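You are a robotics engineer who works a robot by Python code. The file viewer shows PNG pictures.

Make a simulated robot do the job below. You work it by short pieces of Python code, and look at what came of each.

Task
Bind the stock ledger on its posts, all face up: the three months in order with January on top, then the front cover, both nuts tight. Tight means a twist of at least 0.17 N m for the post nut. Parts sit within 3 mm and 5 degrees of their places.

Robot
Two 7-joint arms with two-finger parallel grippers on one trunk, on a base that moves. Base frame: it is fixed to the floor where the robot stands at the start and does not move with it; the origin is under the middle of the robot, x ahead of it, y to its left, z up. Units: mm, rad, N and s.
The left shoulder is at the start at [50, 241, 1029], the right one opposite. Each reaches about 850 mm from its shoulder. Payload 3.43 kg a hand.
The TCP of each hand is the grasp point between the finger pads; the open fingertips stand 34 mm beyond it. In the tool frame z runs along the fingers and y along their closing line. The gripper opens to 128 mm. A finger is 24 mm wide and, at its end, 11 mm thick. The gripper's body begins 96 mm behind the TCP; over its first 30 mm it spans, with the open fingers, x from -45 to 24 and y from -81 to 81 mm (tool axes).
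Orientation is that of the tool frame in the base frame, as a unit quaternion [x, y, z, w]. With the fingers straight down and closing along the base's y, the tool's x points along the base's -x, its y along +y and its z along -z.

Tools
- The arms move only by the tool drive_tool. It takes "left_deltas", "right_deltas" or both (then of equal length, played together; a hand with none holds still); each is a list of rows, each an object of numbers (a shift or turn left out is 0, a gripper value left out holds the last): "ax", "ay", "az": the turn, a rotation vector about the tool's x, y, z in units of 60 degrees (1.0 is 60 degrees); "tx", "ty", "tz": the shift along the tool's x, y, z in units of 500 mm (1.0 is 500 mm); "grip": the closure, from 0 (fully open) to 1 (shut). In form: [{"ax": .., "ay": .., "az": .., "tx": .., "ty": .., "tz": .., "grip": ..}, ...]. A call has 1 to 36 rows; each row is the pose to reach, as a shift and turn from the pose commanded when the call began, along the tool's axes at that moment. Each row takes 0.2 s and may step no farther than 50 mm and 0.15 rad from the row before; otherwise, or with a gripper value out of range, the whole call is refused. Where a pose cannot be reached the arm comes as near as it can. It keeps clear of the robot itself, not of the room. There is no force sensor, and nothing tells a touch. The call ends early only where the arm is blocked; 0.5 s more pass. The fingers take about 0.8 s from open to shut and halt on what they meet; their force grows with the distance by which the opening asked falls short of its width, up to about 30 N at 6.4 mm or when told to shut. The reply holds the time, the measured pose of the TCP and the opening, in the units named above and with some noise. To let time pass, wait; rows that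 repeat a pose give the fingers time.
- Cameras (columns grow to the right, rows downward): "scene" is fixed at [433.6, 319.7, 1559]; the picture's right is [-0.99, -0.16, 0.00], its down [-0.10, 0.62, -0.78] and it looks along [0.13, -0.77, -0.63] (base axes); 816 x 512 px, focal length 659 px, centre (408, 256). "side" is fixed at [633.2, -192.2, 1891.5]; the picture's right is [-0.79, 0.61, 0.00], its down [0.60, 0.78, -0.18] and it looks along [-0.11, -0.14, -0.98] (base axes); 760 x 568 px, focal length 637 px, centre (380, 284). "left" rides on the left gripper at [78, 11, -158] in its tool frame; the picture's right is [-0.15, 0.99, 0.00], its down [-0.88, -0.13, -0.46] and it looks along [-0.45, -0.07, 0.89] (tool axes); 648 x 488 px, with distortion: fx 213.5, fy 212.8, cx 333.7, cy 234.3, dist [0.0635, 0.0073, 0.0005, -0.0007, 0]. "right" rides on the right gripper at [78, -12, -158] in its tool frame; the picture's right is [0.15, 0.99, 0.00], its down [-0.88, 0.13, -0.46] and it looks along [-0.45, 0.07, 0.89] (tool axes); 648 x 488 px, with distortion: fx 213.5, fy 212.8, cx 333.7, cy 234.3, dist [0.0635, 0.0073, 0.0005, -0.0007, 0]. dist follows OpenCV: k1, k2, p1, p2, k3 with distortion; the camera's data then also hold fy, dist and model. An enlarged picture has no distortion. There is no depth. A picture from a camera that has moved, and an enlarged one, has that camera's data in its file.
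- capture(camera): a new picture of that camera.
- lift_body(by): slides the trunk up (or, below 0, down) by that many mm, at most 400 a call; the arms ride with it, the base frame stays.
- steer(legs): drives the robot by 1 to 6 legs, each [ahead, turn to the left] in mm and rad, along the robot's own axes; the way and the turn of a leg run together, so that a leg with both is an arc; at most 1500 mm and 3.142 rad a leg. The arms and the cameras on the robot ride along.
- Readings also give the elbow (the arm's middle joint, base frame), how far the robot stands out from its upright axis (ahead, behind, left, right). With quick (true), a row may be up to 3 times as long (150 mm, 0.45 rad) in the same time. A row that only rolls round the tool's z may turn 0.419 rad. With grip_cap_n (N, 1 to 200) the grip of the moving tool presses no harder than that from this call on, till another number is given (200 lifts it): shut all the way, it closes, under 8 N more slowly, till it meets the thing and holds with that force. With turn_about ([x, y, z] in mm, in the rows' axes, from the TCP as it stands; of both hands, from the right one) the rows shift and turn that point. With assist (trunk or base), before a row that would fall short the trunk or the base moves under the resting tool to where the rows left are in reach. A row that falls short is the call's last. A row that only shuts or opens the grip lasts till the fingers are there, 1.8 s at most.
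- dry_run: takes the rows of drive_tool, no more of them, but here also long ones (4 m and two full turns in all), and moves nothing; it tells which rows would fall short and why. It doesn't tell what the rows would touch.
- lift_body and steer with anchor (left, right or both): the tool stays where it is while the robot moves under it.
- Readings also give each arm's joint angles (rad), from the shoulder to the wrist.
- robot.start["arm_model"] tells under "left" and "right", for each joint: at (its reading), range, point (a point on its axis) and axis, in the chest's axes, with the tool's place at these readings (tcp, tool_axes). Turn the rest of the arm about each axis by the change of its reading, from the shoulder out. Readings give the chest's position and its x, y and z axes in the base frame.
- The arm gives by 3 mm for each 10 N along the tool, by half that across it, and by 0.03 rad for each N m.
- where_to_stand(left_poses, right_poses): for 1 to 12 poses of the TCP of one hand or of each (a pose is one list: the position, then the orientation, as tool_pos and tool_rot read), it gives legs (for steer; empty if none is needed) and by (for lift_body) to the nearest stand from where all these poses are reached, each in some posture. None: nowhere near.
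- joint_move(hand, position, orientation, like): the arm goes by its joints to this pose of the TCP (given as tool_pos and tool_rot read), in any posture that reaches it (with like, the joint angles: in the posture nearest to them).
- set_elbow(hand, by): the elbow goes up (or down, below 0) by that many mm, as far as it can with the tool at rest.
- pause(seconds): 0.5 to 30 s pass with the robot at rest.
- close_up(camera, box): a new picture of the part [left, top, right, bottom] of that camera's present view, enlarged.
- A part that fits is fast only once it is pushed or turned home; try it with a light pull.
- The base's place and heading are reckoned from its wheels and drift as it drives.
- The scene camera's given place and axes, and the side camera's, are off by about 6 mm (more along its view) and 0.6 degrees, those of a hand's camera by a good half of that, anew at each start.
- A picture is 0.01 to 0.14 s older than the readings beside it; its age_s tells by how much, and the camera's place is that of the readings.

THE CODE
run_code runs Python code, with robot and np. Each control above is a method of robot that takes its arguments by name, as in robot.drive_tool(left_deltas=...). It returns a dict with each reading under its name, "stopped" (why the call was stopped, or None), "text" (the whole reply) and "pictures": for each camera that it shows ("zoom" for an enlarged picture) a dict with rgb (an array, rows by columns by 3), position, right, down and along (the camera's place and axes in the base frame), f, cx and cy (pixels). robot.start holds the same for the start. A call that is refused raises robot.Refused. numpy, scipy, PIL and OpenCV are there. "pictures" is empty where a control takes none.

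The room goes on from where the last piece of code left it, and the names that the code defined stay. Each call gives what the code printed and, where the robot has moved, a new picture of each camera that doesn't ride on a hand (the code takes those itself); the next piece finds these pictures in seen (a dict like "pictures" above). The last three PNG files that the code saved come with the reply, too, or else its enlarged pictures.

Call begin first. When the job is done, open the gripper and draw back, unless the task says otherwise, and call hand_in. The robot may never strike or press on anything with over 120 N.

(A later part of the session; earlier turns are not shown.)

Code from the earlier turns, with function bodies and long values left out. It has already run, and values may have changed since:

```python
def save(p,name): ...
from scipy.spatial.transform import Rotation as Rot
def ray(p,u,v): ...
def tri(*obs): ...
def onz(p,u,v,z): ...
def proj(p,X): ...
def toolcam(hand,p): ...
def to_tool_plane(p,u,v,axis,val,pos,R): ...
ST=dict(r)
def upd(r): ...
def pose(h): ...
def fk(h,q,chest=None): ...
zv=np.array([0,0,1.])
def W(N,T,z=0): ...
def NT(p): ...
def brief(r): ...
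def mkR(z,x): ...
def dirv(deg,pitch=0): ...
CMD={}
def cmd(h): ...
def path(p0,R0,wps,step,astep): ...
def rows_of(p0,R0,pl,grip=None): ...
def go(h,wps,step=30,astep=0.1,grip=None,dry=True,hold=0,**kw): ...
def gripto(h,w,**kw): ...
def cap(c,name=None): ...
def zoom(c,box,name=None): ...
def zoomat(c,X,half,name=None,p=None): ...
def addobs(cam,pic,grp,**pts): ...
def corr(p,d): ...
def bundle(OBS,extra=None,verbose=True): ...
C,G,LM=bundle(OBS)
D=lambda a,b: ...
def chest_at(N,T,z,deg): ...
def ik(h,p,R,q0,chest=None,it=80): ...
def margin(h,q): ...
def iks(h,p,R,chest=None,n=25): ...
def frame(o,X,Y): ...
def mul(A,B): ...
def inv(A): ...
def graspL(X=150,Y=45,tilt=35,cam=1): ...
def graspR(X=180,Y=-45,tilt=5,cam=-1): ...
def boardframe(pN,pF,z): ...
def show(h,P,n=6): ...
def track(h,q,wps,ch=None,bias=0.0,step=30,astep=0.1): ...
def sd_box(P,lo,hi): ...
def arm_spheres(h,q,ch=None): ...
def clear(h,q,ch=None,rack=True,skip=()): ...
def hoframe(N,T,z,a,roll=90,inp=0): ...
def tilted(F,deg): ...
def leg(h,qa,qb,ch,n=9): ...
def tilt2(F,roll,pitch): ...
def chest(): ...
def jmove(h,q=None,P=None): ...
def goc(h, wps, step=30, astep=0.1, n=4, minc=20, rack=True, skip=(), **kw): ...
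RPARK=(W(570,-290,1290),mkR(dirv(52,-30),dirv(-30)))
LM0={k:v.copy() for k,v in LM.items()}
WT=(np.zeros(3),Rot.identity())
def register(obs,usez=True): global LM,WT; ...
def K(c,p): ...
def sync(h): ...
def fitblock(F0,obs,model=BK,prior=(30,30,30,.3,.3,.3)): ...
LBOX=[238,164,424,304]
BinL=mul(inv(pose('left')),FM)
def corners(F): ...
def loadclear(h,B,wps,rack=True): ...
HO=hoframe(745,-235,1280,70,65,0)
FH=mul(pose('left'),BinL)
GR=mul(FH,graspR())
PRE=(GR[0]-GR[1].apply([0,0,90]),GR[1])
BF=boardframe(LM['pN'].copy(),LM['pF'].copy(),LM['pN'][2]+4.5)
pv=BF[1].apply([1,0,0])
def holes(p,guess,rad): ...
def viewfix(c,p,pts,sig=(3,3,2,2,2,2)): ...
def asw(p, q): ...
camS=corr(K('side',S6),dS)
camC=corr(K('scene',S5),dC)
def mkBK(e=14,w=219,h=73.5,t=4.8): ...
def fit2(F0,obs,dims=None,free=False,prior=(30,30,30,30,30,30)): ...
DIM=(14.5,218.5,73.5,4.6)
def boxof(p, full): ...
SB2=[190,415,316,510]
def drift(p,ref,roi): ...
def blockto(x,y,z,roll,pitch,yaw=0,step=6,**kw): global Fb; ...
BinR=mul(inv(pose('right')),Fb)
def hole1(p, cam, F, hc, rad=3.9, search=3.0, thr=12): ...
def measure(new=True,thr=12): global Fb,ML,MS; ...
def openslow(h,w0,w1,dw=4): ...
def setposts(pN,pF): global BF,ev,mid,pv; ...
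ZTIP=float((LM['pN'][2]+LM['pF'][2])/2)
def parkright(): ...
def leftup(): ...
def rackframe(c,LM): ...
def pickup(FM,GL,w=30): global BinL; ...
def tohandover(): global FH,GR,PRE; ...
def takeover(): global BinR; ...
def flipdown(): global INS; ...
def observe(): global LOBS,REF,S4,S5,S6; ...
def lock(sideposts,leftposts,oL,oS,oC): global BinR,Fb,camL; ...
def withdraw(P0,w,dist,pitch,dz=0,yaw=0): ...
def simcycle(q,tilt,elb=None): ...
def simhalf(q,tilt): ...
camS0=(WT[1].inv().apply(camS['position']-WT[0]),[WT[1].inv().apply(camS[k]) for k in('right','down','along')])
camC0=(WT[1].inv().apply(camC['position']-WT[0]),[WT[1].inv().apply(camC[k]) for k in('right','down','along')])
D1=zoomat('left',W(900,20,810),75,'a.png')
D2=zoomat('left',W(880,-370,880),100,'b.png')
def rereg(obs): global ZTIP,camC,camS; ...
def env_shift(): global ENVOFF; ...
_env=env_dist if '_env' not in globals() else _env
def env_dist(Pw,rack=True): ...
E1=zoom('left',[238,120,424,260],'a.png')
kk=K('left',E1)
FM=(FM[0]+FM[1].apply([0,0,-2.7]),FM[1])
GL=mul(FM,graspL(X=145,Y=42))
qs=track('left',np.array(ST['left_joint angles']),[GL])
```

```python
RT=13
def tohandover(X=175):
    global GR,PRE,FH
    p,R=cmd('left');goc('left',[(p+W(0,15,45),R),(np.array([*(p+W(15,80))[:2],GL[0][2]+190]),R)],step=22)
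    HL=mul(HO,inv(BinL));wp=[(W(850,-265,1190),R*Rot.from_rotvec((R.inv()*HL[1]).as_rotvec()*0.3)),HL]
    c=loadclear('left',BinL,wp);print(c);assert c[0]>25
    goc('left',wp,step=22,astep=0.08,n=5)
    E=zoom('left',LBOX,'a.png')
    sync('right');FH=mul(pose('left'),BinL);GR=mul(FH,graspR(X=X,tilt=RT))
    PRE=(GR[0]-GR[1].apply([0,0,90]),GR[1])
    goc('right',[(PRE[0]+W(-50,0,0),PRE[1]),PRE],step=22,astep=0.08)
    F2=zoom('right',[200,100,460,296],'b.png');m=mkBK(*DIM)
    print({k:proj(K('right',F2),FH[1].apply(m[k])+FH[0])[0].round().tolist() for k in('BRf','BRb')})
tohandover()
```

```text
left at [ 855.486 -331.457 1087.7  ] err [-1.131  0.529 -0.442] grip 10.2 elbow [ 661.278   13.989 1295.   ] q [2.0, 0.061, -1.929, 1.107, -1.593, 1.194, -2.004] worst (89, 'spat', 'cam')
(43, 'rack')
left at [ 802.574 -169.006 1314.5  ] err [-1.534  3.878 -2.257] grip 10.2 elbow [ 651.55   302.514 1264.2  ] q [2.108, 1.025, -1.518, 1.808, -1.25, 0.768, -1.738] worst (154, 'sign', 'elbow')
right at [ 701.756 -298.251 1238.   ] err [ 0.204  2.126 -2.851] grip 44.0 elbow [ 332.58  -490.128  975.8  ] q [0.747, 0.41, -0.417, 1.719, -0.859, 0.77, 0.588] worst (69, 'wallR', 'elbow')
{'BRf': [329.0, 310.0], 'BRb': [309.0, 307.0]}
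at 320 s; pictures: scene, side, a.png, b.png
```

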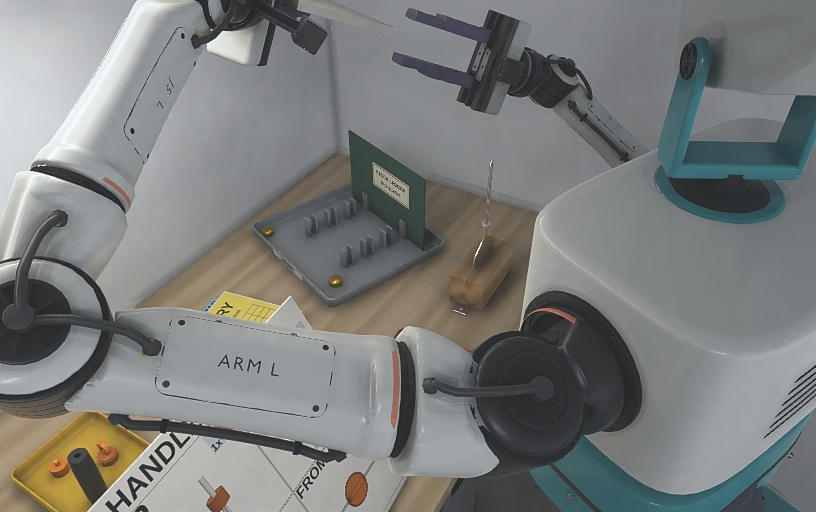

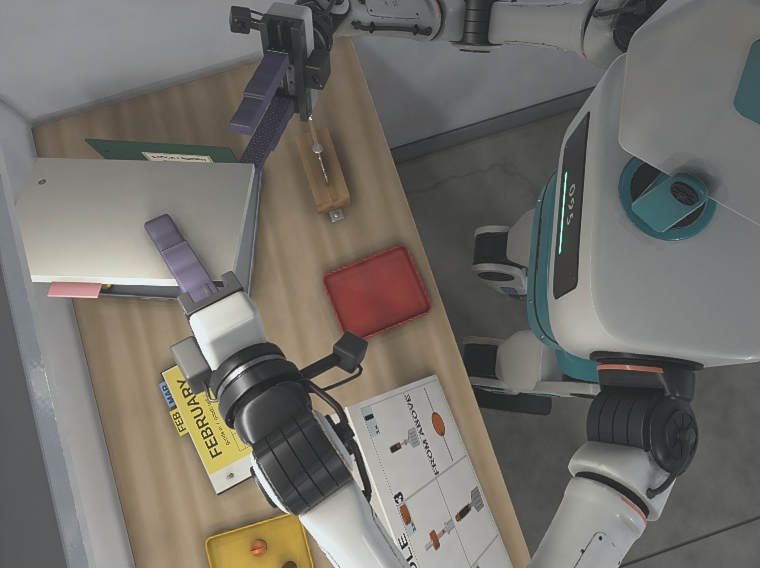

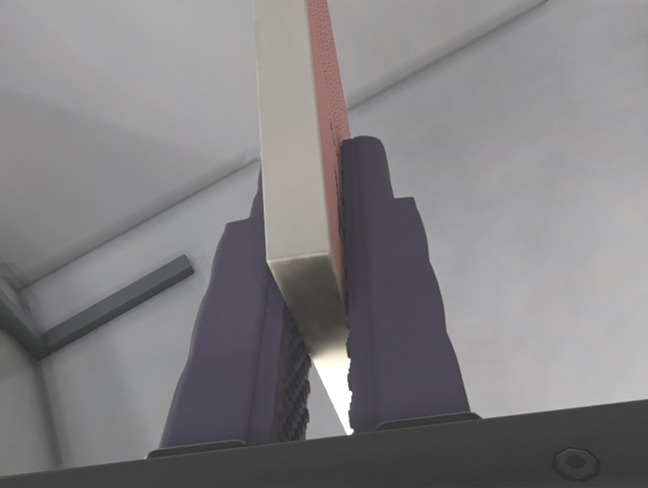

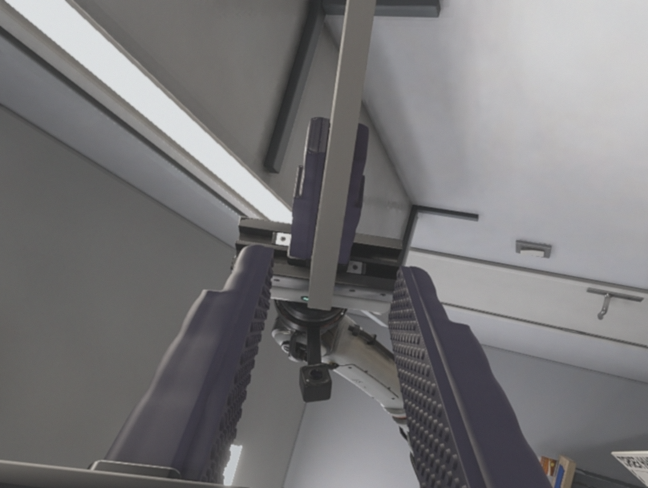

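```python
takeover()
assert 8.5<ST['right_grip_width']<11
gripto('left',26);upd(robot.pause(seconds=0.5));E14=zoom('left',[200,100,460,296],'b.png')
g=inv(BinR);q=np.array(ST['right_joint angles']);I=mul(tilt2(BF,6,2),g);IF=mul(mul(BF,(np.array([0,0,-7.]),Rot.from_rotvec(np.radians([-2,-7.2,0])))),g)
qs=track('right',q,[(W(830,-160,1220),mkR(dirv(40),-zv)),(I[0]+W(-10,0,230),I[1]),(I[0]+[0,0,35]+25*pv,I[1])]);print('flip',qs[-1].round(2),min(clear('right',x) for x in qs),qs[:,6].max().round(2));q=qs[-1]
qs=track('right',q,[(IF[0]+[0,0,20],IF[1]),IF],step=5);print('ins',qs[-1].round(2),min(clear('right',x,skip=('table',)) for x in qs),NT(fk('right',qs[-1])[2][3]).round())
```

```text
right at [ 748.524 -233.376 1275.7  ] err [ 0.552 -0.674 -2.103] [-0.    -0.002 -0.003] grip 44.0 elbow [ 388.324 -471.397 1006.5  ] q [0.929, 0.271, -0.581, 1.627, -0.962, 0.614, 0.654]
TCP in block [174.556 -46.079   1.683]
right at [ 747.17  -233.748 1278.   ] err [-0.55  -0.381 -1.329] [-0.    -0.002 -0.003] grip 44.0 elbow [ 386.871 -469.683 1007.3  ] q [0.93, 0.274, -0.579, 1.63, -0.96, 0.614, 0.658]
right width 9.7 None
right width 9.7
left width 25.8 None
flip [ 0.65 -0.06 -0.96  1.05 -0.69  0.02  2.65] (20, 'blk', 'fore') 2.72
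ins [ 0.53 -0.21 -0.75  0.9  -0.8   0.15  2.46] (11, 'red', 'cam') [ 377. -296.  921.]
at 326 s; pictures: scene, side, a.png, b.png
```

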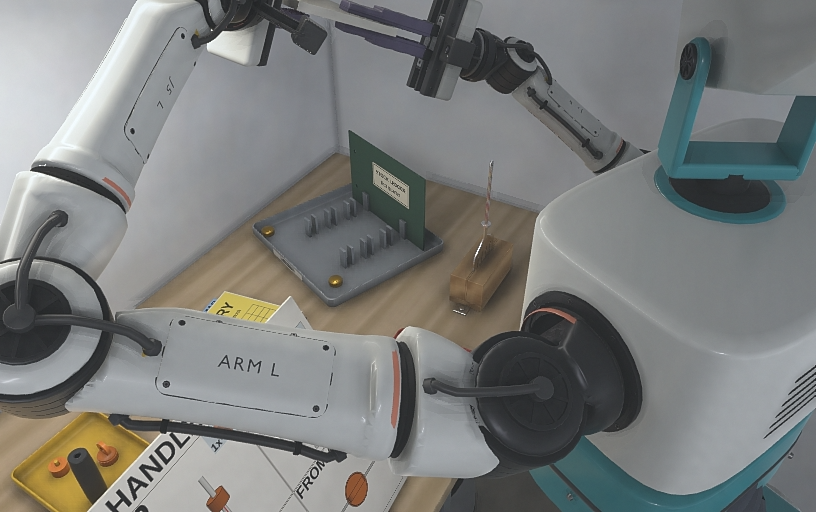

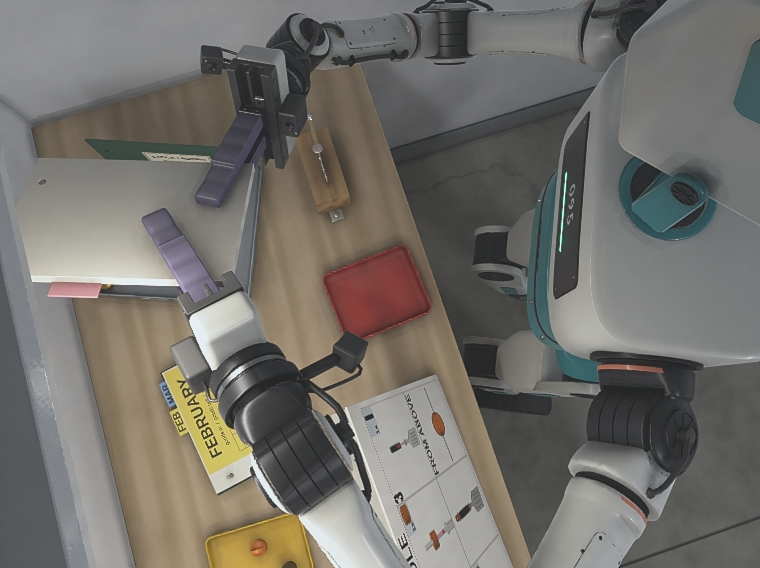

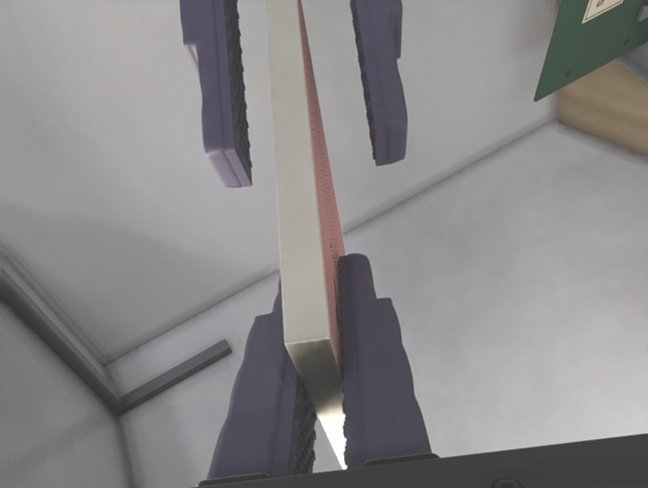

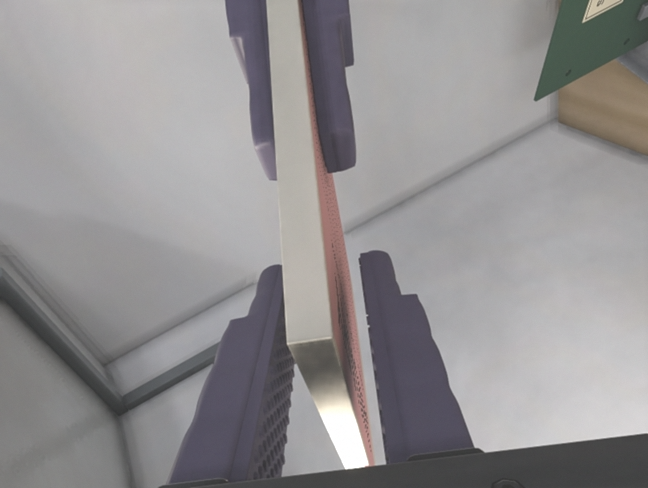

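```python
flipdown();observe()
```

```text
left width 55.8 None
left at [ 791.12    91.973 1268.2  ] err [ 1.12   1.973 -1.8  ] grip 55.8 elbow [ 597.755  373.768 1237.9  ] q [2.281, 1.319, -1.41, 1.698, -1.168, 1.756, -2.203] worst (149, 'sign', 'elbow')
(79, 'sign')
right at [ 868.377 -132.512 1078.4  ] err [-1.358  0.608 -0.723] grip 9.7 elbow [ 441.365 -437.502 1053.   ] q [1.152, 0.122, -1.314, 1.525, 0.003, -0.515, 2.588] worst (49, 'wallR', 'elbow')
right at [ 882.992 -157.682  884.8  ] err [-1.004  0.073  0.677] grip 9.7 elbow [ 384.504 -350.362  934.2  ] q [0.656, -0.051, -0.977, 1.058, -0.44, 0.005, 2.421] worst (21, 'blk', 'fore')
left width 127.7 None
left at [967.666  50.916 944.9  ] err [ 0.435  0.276 -0.1  ] grip 127.7 elbow [ 710.631  206.084 1196.8  ] q [1.684, 0.726, -1.792, 0.883, -1.408, 1.508, -2.375] worst (78, 'sign', 'elbow')
left {'H1': [230.0, 417.0], 'H2': [160.0, 65.0], 'TLf': [302.0, 523.0], 'TRf': [-451.0, 663.0], 'BRf': [-879.0, 38.0]} {'pN': [274.0, 78.9], 'pF': [317.7, 380.3]}
side {'H1': [155.0, 306.0], 'H2': [432.0, 155.0], 'TLf': [65.0, 419.0], 'TRf': [-321.0, -335.0], 'BRf': [185.0, -603.0]} {'pN': [498.4, 228.2], 'pF': [230.4, 374.2]}
scene {'H1': [264.0, 326.0], 'H2': [398.0, 360.0], 'TLf': [193.0, 333.0], 'TRf': [411.0, 51.0], 'BRf': [633.0, 96.0]} {'pN': [386.3, 452.6], 'pF': [253.2, 412.5]}
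at 352 s; pictures: scene, side, c.png, a.png, b.png
```

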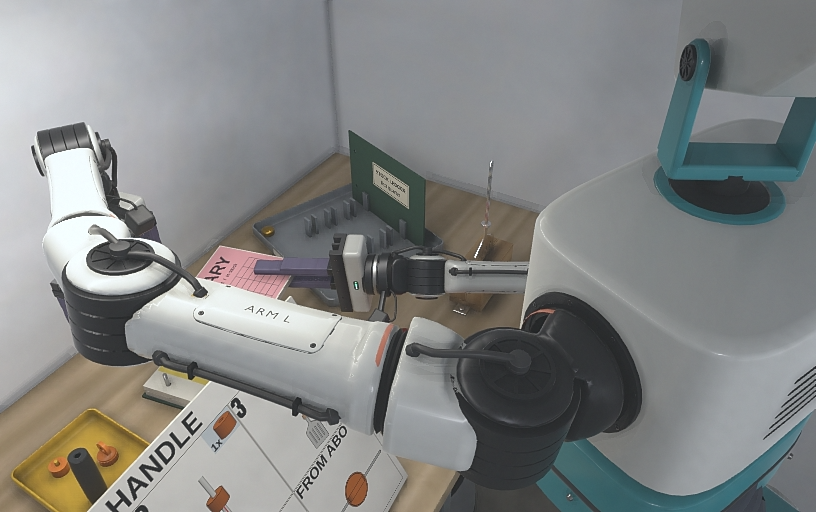

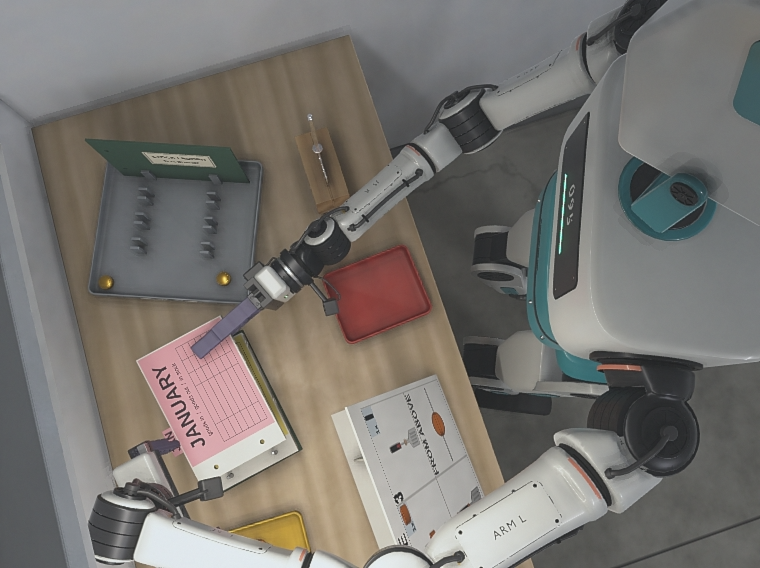

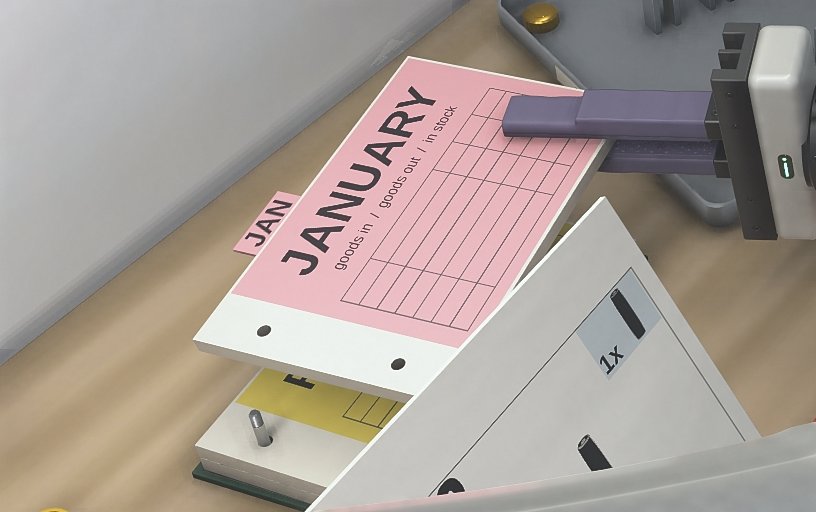

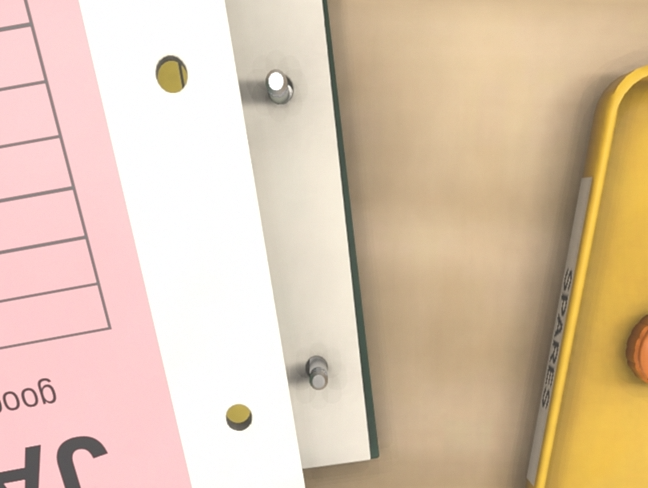

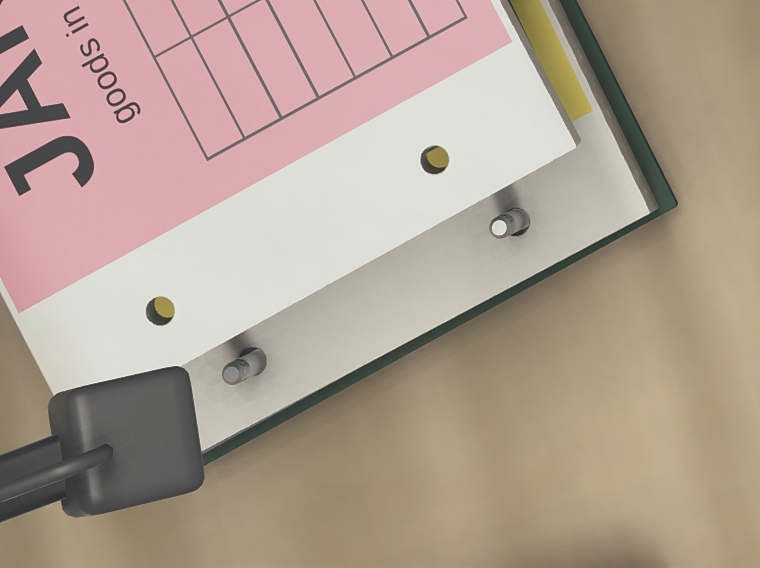

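```python
lock([(499,228),(231,374)],[(276,81),(319,381)],dict(H2=(171,74),H1=(239,416.5)),dict(H2=(434.5,159.5),H1=(160,310.5),BLf=(576,147)),dict(H1=(264,331),H2=(398,364),TLf=(193,339),TRf=(408,56)))
blockto(-0.5,0,12,7.2,2);rel=measure()
blockto(-0.6,0,4,7.2,2,step=3);rel=measure()
```

```text
posts [853.475  40.1   826.041] [932.084  53.695 826.041] span 79.78 angle 9.81
viewfix left [-0.46 -0.   -0.75  0.09  0.02 -0.16] [-0.2 -0.1  0.2  0.1]
rel to posts [23.32 -0.53 31.07] [-2.54 -6.53  0.22] dims [ 14.5 218.5  73.5   4.6] res [-0.6 -2.4 -0.7  0.8  0.2  0.  -0.9 -0.6 -0.3 -0.3 -1.6  1.1 -2.1  1.9 -1.   0.9  0.   0. ]
TCP in block [177.481 -45.012   0.243]
right at [ 879.322 -132.571  864.5  ] err [-0.302  1.345 -2.224] [ 0.01   0.002 -0.003] grip 9.7 elbow [ 378.375 -318.59   925.5  ] q [0.583, -0.14, -0.894, 0.99, -0.503, 0.049, 2.325]
drift [-0.2 -0.9] 1.0 holes [(3.67, 28), (3.59, 28), (3.62, 34), (3.69, 37)]
rel [-1.04 -0.2   8.08] [-1.95 -7.28  0.28] vs hand [ 0.1 -0.8 -1.4  0.3  0.   0.3] res [-0.4 -0.4  0.5  0.2 -2.4  1.5  0.9 -1.2]
right at [ 877.846 -133.198  861.   ] err [-1.181  1.092 -1.427] [ 0.001  0.004 -0.003] grip 9.7 elbow [ 377.52  -314.968  921.5  ] q [0.564, -0.154, -0.86, 0.976, -0.515, 0.072, 2.302]
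drift [-0.2 -0.8] 1.0 holes [(3.65, 27), (3.62, 31), (3.73, 42), (3.7, 37)]
rel [ 0.09 -0.09  4.6 ] [-1.65 -7.09 -0.14] vs hand [ 0.8  0.4 -2.4  0.2  0.  -0. ] res [-0.5 -0.2  0.4 -1.9 -1.   1.4 -0.2 -0.4]
at 354 s; pictures: scene, side, a.png, b.png
```

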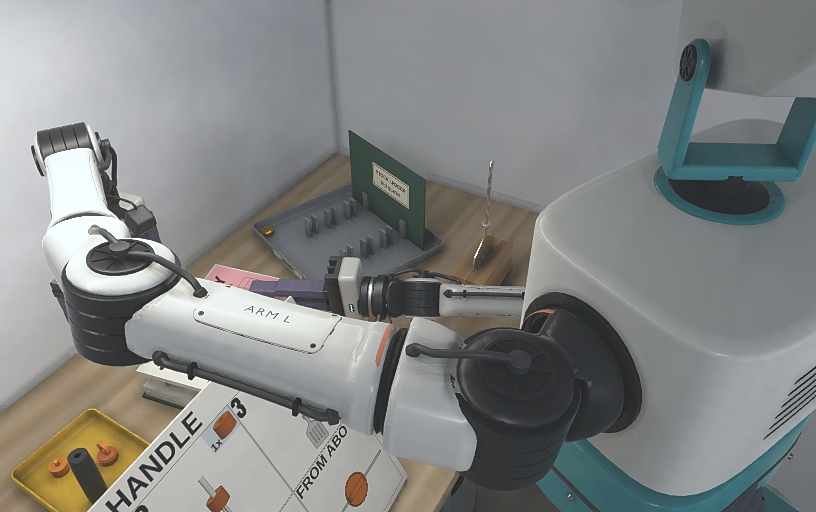

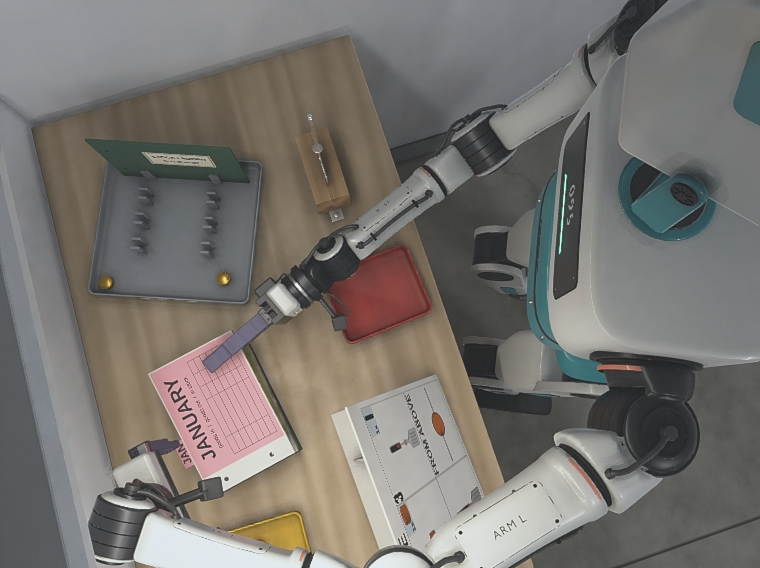

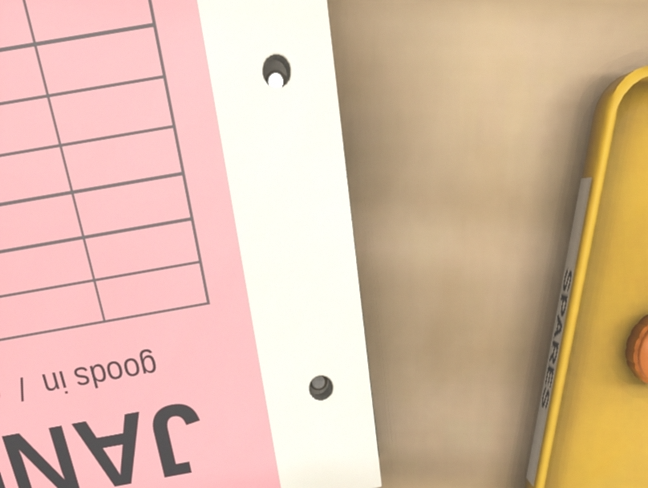

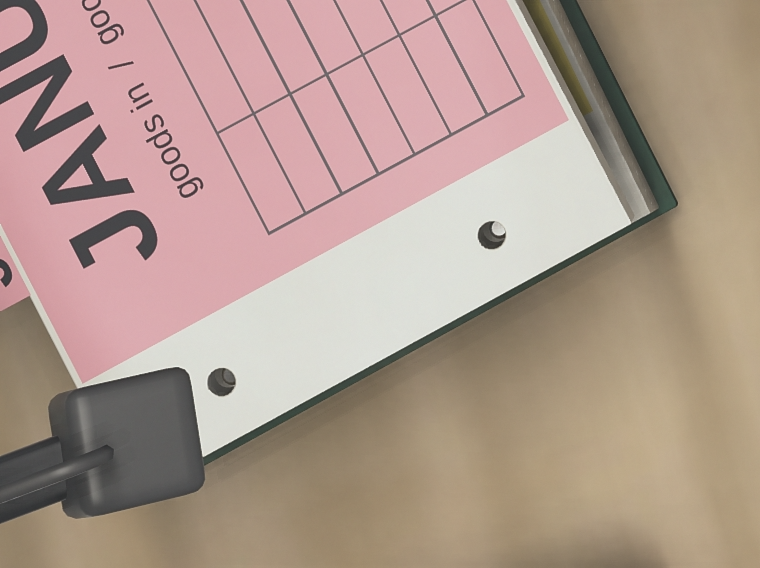

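```python
blockto(-0.5,0,-1.5,7.2,1.9,step=2);rel=measure()
dz=847.5-pose('right')[0][2];blockto(-0.2,0,rel[0][2]+dz,7.2,1.9,step=2);rel=measure()
```

```text
right at [ 877.891 -133.925  854.9  ] err [-1.639 -0.272 -1.959] [ 0.005 -0.002 -0.008] grip 9.7 elbow [ 378.39  -308.722  922.6  ] q [0.559, -0.169, -0.845, 0.948, -0.522, 0.087, 2.283]
drift [-0.1 -0.2] 1.0 holes [(3.61, 28), (3.61, 31), (3.76, 41), (3.68, 31)]
rel [-1.05  0.24 -1.97] [-2.08 -7.51  0.27] vs hand [-1.3  0.2 -1.   0.2 -0.   0.6] res [ 0.3 -0.3  0.2 -0.2 -2.6  0.2  0.3 -0.5]
right at [ 878.623 -134.197  846.1  ] err [ 0.084  0.437 -2.266] [ 0.003  0.003 -0.004] grip 9.7 elbow [ 376.537 -304.074  922.   ] q [0.543, -0.187, -0.806, 0.911, -0.531, 0.129, 2.253]
drift [-0.1 -0.3] 1.0 holes [(3.62, 33), (3.67, 34), (3.67, 35), (3.65, 32)]
rel [-0.28 -0.62 -7.31] [-1.88 -6.99 -0.02] vs hand [-0.5 -1.5  0.5  0.1 -0.   0.3] res [ 0.3  0.1  1.5 -2.6 -0.9  0.1 -0.5 -1.2]
at 356 s; pictures: scene, side, a.png, b.png
```

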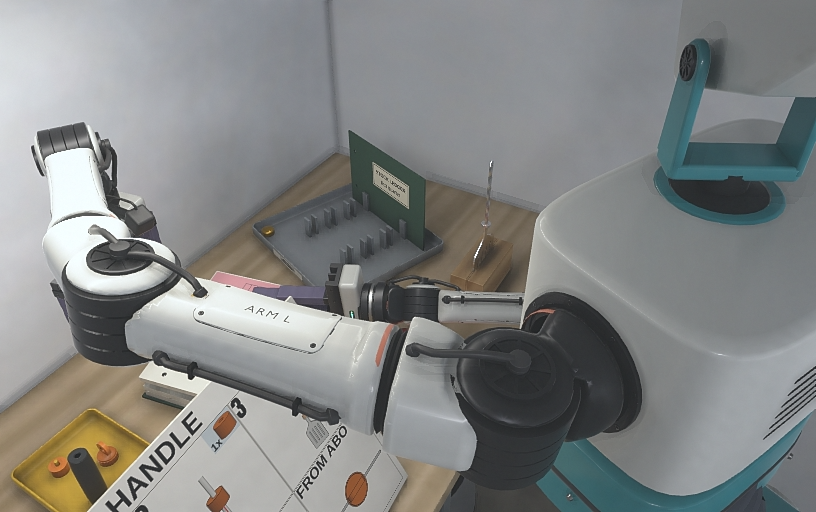

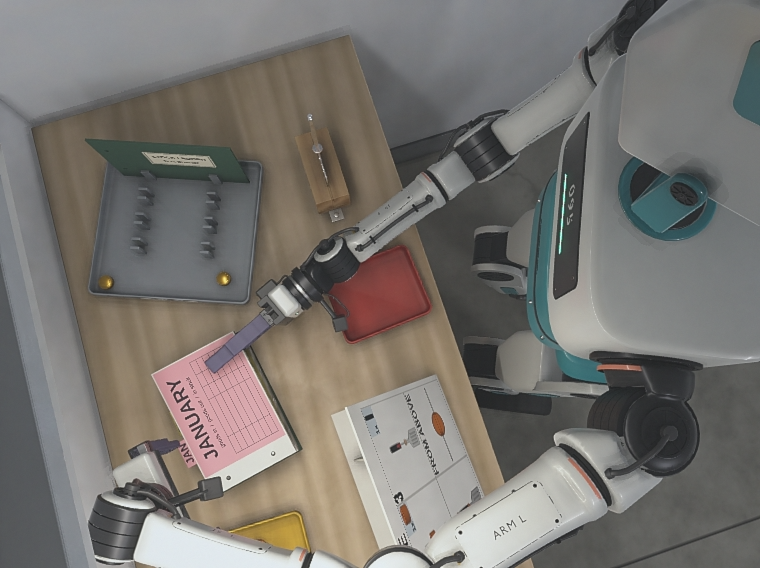

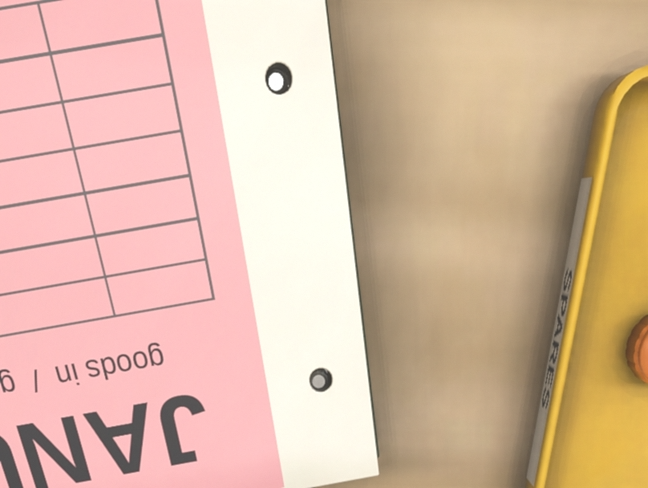

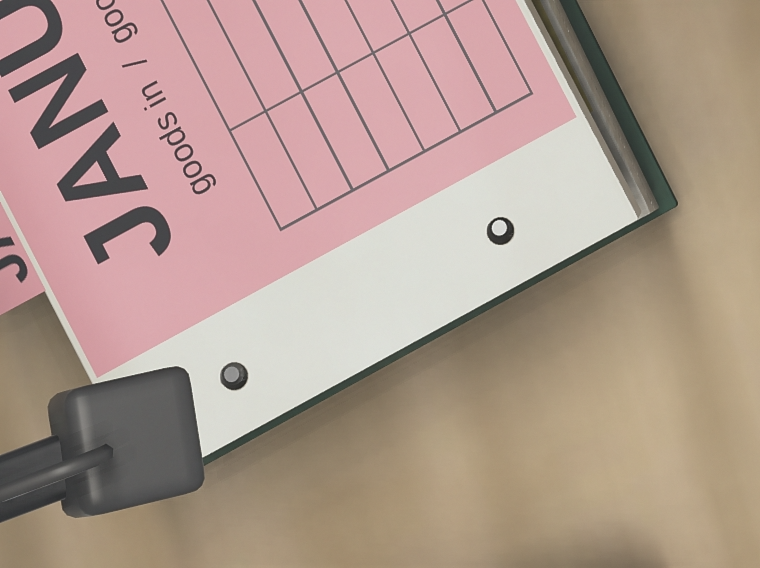

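```python
openslow('right',14,46)
MS=zoom('side',SB2,'b.png');F8=cap('right','c.png')
P0=cmd('right')
wps=[withdraw(P0,46,30,4,-1,0),withdraw(P0,46,52,7,-3,-2),withdraw(P0,46,88,12,-4,-4)]
qs=track('right',np.array(ST['right_joint angles']),wps,step=8,astep=0.03);print(qs[::2].round(2),qs[-1],[clear('right',q) for q in qs[::2]],clear('right',qs[-1]))
```

```text
right width 45.9 None [ 878.784 -134.352  846.5  ]
[[ 0.54 -0.14 -0.86  0.98 -0.51  0.07  2.3 ]
 [ 0.56 -0.05 -0.96  1.1  -0.47 -0.03  2.36]
 [ 0.57  0.02 -1.04  1.2  -0.42 -0.12  2.39]
 [ 0.57  0.07 -1.09  1.3  -0.38 -0.23  2.4 ]
 [ 0.58  0.12 -1.13  1.38 -0.33 -0.31  2.4 ]
 [ 0.59  0.17 -1.17  1.46 -0.28 -0.39  2.39]] [ 0.598  0.186 -1.185  1.5   -0.26  -0.433  2.388] [(12, 'table', 'body'), (17, 'table', 'body'), (13, 'red', 'body'), (9, 'red', 'body'), (11, 'red', 'body'), (14, 'red', 'body')] (16, 'red', 'body')
at 359 s; pictures: scene, side, b.png, c.png
```

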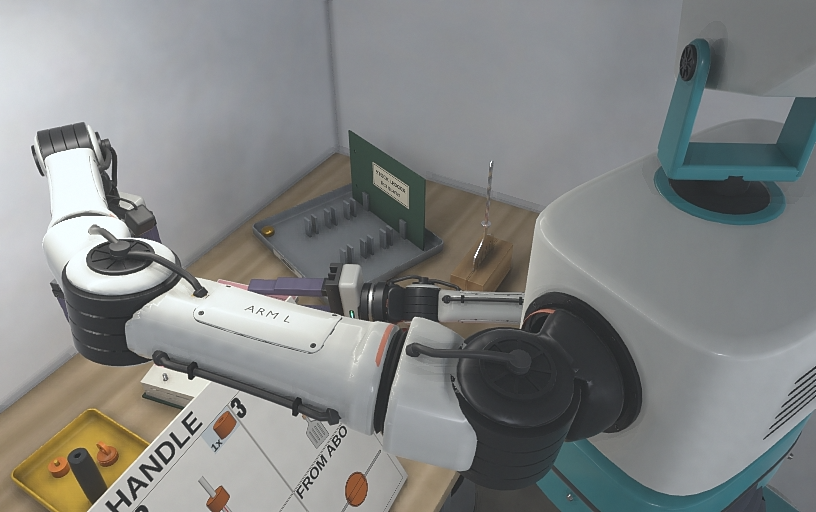

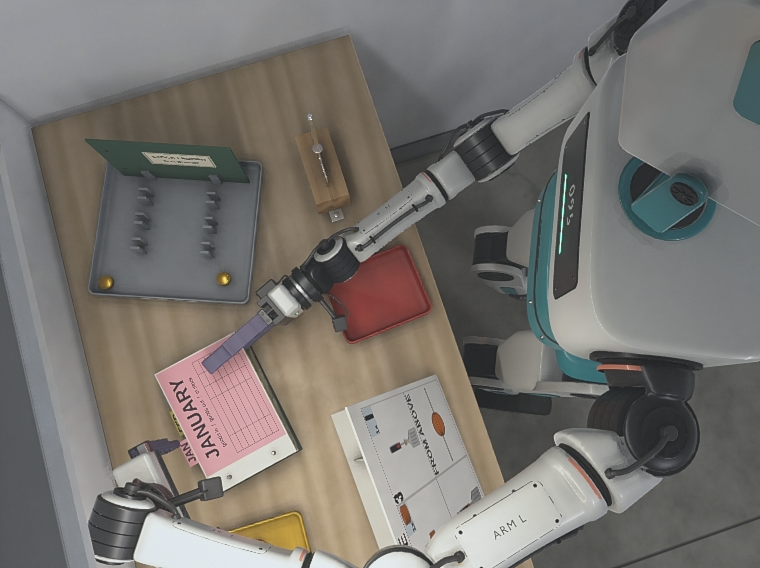

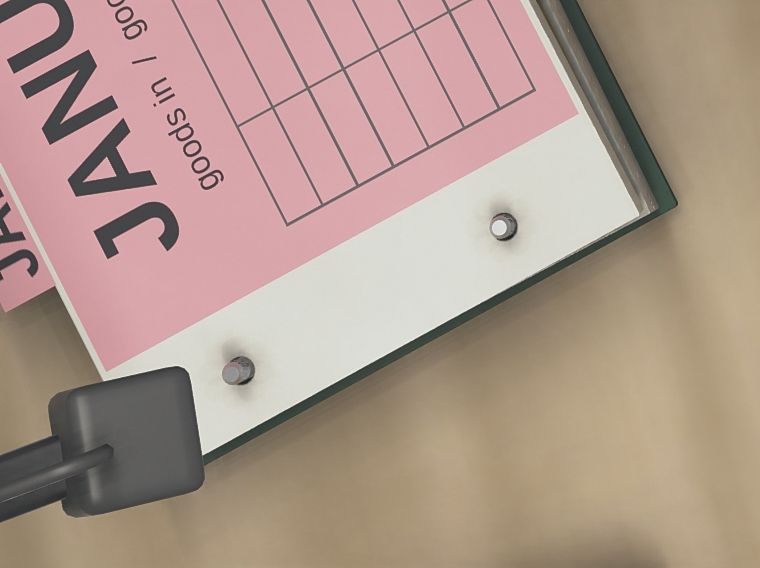

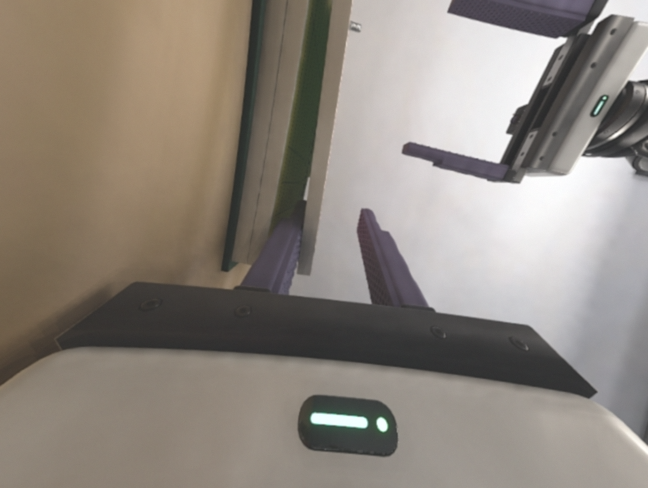

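```python
gripto('right',51)
wps=[withdraw(P0,51,30,4,-1,0),withdraw(P0,51,52,7.5,-2,-2),withdraw(P0,51,88,12.5,-3,-4)]
go('right',wps[:2],step=8,astep=0.03);print(clear('right',ST['right_joint angles']))
go('right',wps[2],step=10,astep=0.03);print(clear('right',ST['right_joint angles']))
MS=zoom('side',[130,320,320,510],'a.png');F8=cap('right','c.png');S6=zoom('side',SB2,'b.png')
```

```text
right width 50.8 None
right at [ 832.708 -150.729  849.   ] err [-0.88   1.01  -1.404] [-0.001  0.001  0.003] grip 50.9 elbow [ 358.955 -384.625  920.9  ] q [0.611, 0.082, -1.145, 1.293, -0.447, -0.246, 2.525]
(9, 'red', 'body')
right at [ 801.325 -162.765  850.3  ] err [-1.327  0.622 -1.505] [-0.006  0.001  0.002] grip 50.9 elbow [ 345.47  -416.112  935.3  ] q [0.644, 0.197, -1.243, 1.496, -0.295, -0.449, 2.484]
(16, 'red', 'body')
at 363 s; pictures: scene, side, a.png, c.png, b.png
```

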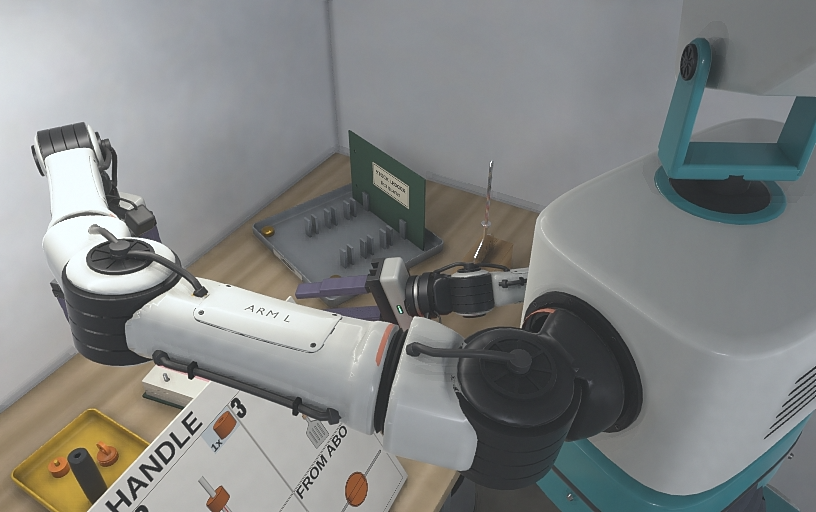

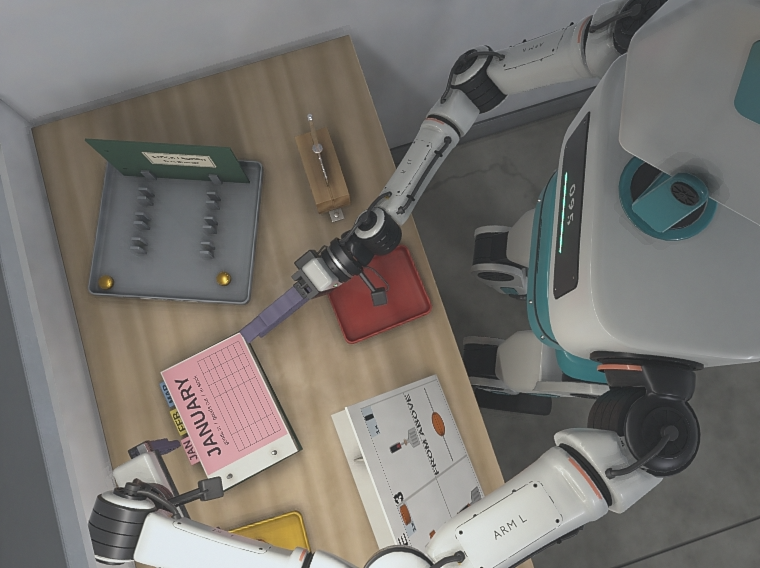

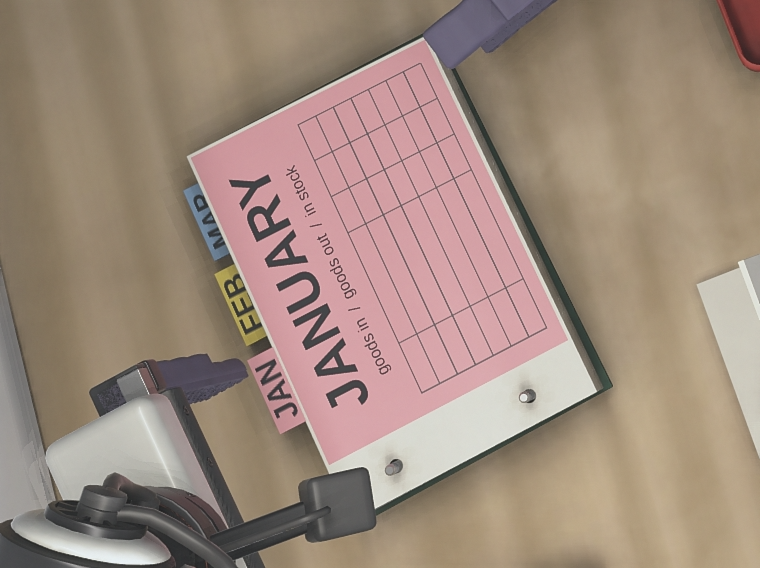

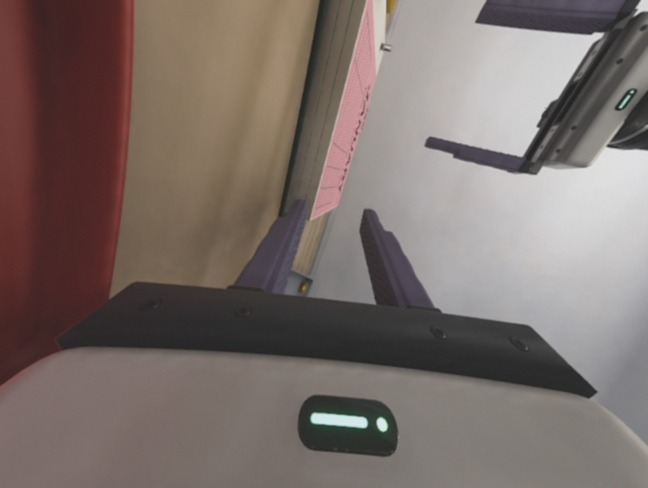

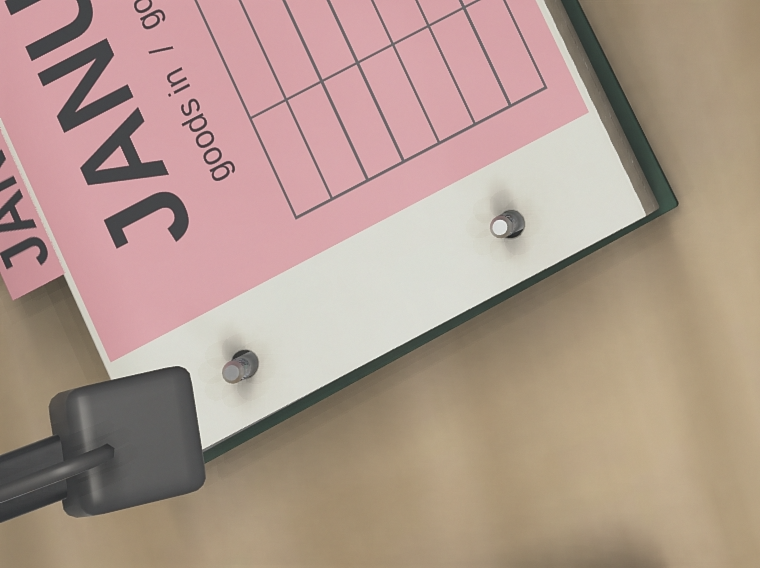

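```python
cs=asw(S6,camS);setposts(onz(cs,500,227.5,ZTIP),onz(cs,231,373,ZTIP))
LM0['pN']=WT[1].inv().apply(LM['pN']-WT[0]);LM0['pF']=WT[1].inv().apply(LM['pF']-WT[0])
leftup()
p,R=cmd('right');goc('right',[(p+W(-5,0,60),R),(W(830,-140,1080),R)],step=25,minc=8)
def simpark():
    w1=[(W(780,-190,1200),mkR(dirv(40,-10),-zv)),(W(690,-250,1270),RPARK[1]),RPARK]
    qs=track('right',np.array(ST['right_joint angles']),w1);print('park',qs[-1].round(2),min(clear('right',x) for x in qs));return w1
w1=simpark()
```

```text
posts [853.183  40.061 826.041] [932.014  53.448 826.041] span 79.96 angle 9.64
left at [ 788.53    88.195 1268.3  ] err [-1.47  -1.805 -1.7  ] grip 127.7 elbow [ 600.984  371.832 1241.8  ] q [2.316, 1.314, -1.447, 1.709, -1.166, 1.745, -2.194] worst (132, 'sign', 'elbow')
right at [ 828.884 -138.398 1077.2  ] err [-1.116  1.602 -2.8  ] grip 50.9 elbow [ 439.967 -440.753 1054.6  ] q [1.154, 0.131, -1.222, 1.717, 0.297, -0.895, 2.334] worst (78, 'spat', 'fore')
park [ 0.5   0.62 -0.23  2.27 -0.94  0.49  0.85] (37, 'wallR', 'elbow')
at 370 s; pictures: scene, side
```

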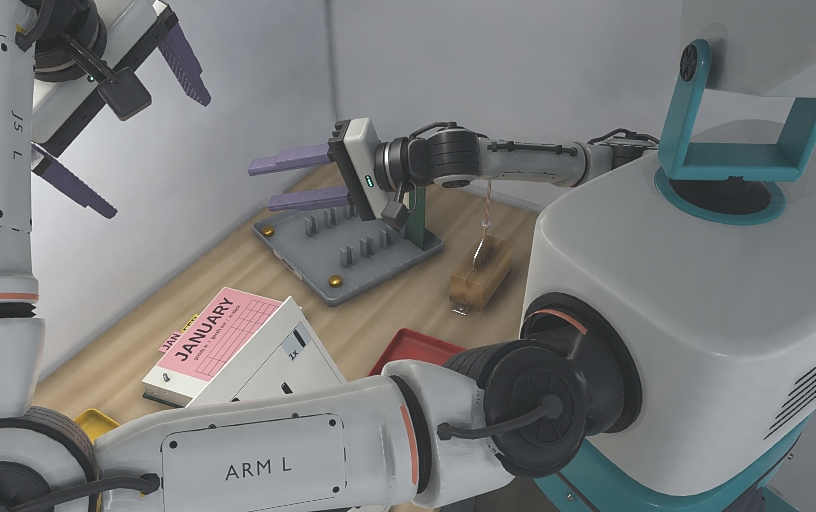

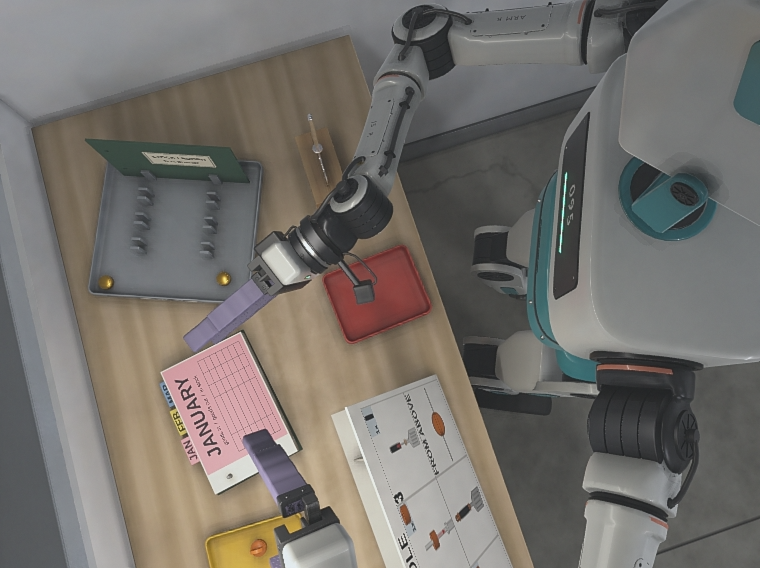

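```python
goc('right',w1,step=30,astep=0.13,minc=12);gripto('right',40)
head0=ST['robot x, y, heading'][2]
r=upd(robot.steer(legs=[[0,-0.30]]));CMD.clear();brief(r);print(np.degrees(ST['robot x, y, heading'][2])+19.45)
```

```text
right at [ 569.676 -290.912 1287.7  ] err [-0.324 -0.912 -2.3  ] grip 50.9 elbow [ 242.024 -516.591  958.9  ] q [0.497, 0.63, -0.223, 2.265, -0.925, 0.496, 0.84] worst (38, 'wallR', 'elbow')
right width 39.9 None
stopped: None | clock 382.1 | base [221.7, -134.9, -1.101] chest [222.1, -137.7, 1174.4]
left NT [ 808.782  -74.866 1268.1  ] grip 127.7 elbow [ 710.352  250.421 1243.4  ] q [2.316, 1.311, -1.445, 1.7, -1.166, 1.751, -2.196]
right NT [ 486.323 -372.312 1288.2  ] grip 39.9 elbow [ 104.349 -489.805  960.7  ] q [0.499, 0.63, -0.225, 2.267, -0.925, 0.494, 0.84]
-43.63265324390363
at 382 s; pictures: scene, side
```

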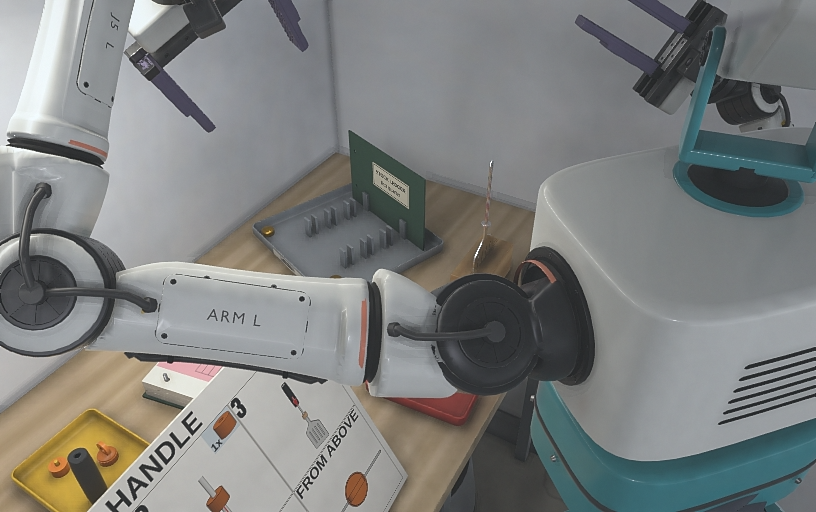

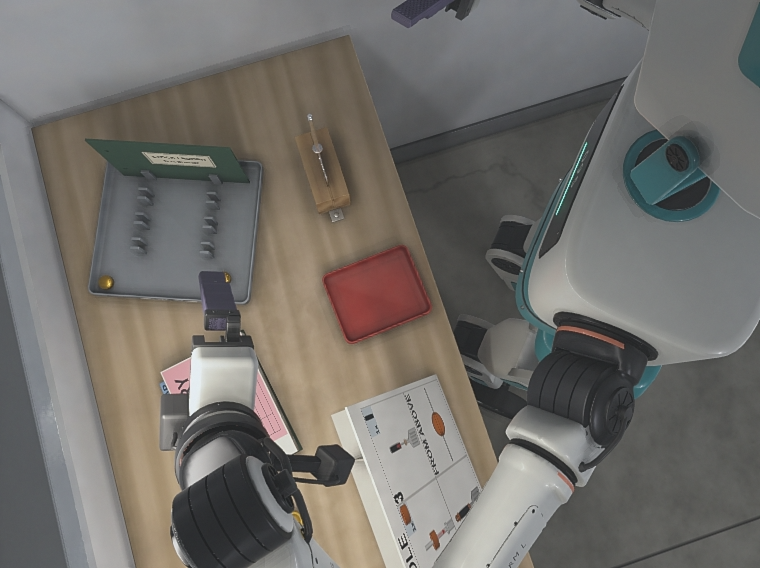

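```python
S7=zoom('side',[70,120,270,270],'b.png');S8=zoom('scene',[320,115,460,260],'c.png')
def covframe(l,r):
    X=r-l;X[2]=0;X/=np.linalg.norm(X);return frame((l+r)/2-X*95.3-zv*78.5,X,zv)
FC=covframe(LM['cTLb'],LM['cTRb']);FC=(FC[0]+FC[1].apply([0,0,2]),FC[1])
GL=mul(FC,graspL(X=138,Y=47,tilt=28));print(NT(GL[0]))
gripto('left',40)
goc('left',[(W(840,-250,1150),mkR(dirv(-30,60),-dirv(-21))),(GL[0]+[0,0,140]+FC[1].apply([0,0,25]),GL[1]),(GL[0]+[0,0,100],GL[1])],step=30)
E1=zoom('left',[200,80,460,276],'a.png')
DIMC=(19.3,229,78.5,2);m=mkBK(*DIMC)
for c,p in(('left',E1),('side',S7),('scene',S8)): print(c,{k:proj(K(c,p),FC[1].apply(v)+FC[0])[0].round().tolist() for k,v in m.items()})
```

```text
[ 831.275 -450.155  909.879]
left width 39.6 None
left at [ 830.872 -450.656 1007.8  ] err [-0.403 -0.501 -2.079] grip 39.6 elbow [ 691.02  -111.679 1222.1  ] q [1.747, 0.127, -1.78, 0.908, -1.765, 1.337, -1.957] worst (76, 'spat', 'cam')
left {'TLf': [359.0, 433.0], 'TLb': [353.0, 434.0], 'TRf': [289.0, 51.0], 'TRb': [276.0, 54.0], 'BLf': [339.0, 263.0], 'BLb': [334.0, 264.0], 'BRf': [279.0, -107.0], 'BRb': [271.0, -105.0], 'H1': [350.0, 367.0], 'H2': [340.0, 280.0]}
side {'TLf': [56.0, 83.0], 'TLb': [58.0, 74.0], 'TRf': [607.0, 120.0], 'TRb': [608.0, 111.0], 'BLf': [205.0, 215.0], 'BLb': [206.0, 207.0], 'BRf': [683.0, 248.0], 'BRb': [684.0, 240.0], 'H1': [141.0, 122.0], 'H2': [214.0, 189.0]}
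scene {'TLf': [258.0, 54.0], 'TLb': [264.0, 52.0], 'TRf': [524.0, 232.0], 'TRb': [530.0, 229.0], 'BLf': [273.0, 292.0], 'BLb': [278.0, 290.0], 'BRf': [519.0, 483.0], 'BRb': [525.0, 480.0], 'H1': [281.0, 129.0], 'H2': [288.0, 251.0]}
at 389 s; pictures: scene, side, b.png, c.png, a.png
```

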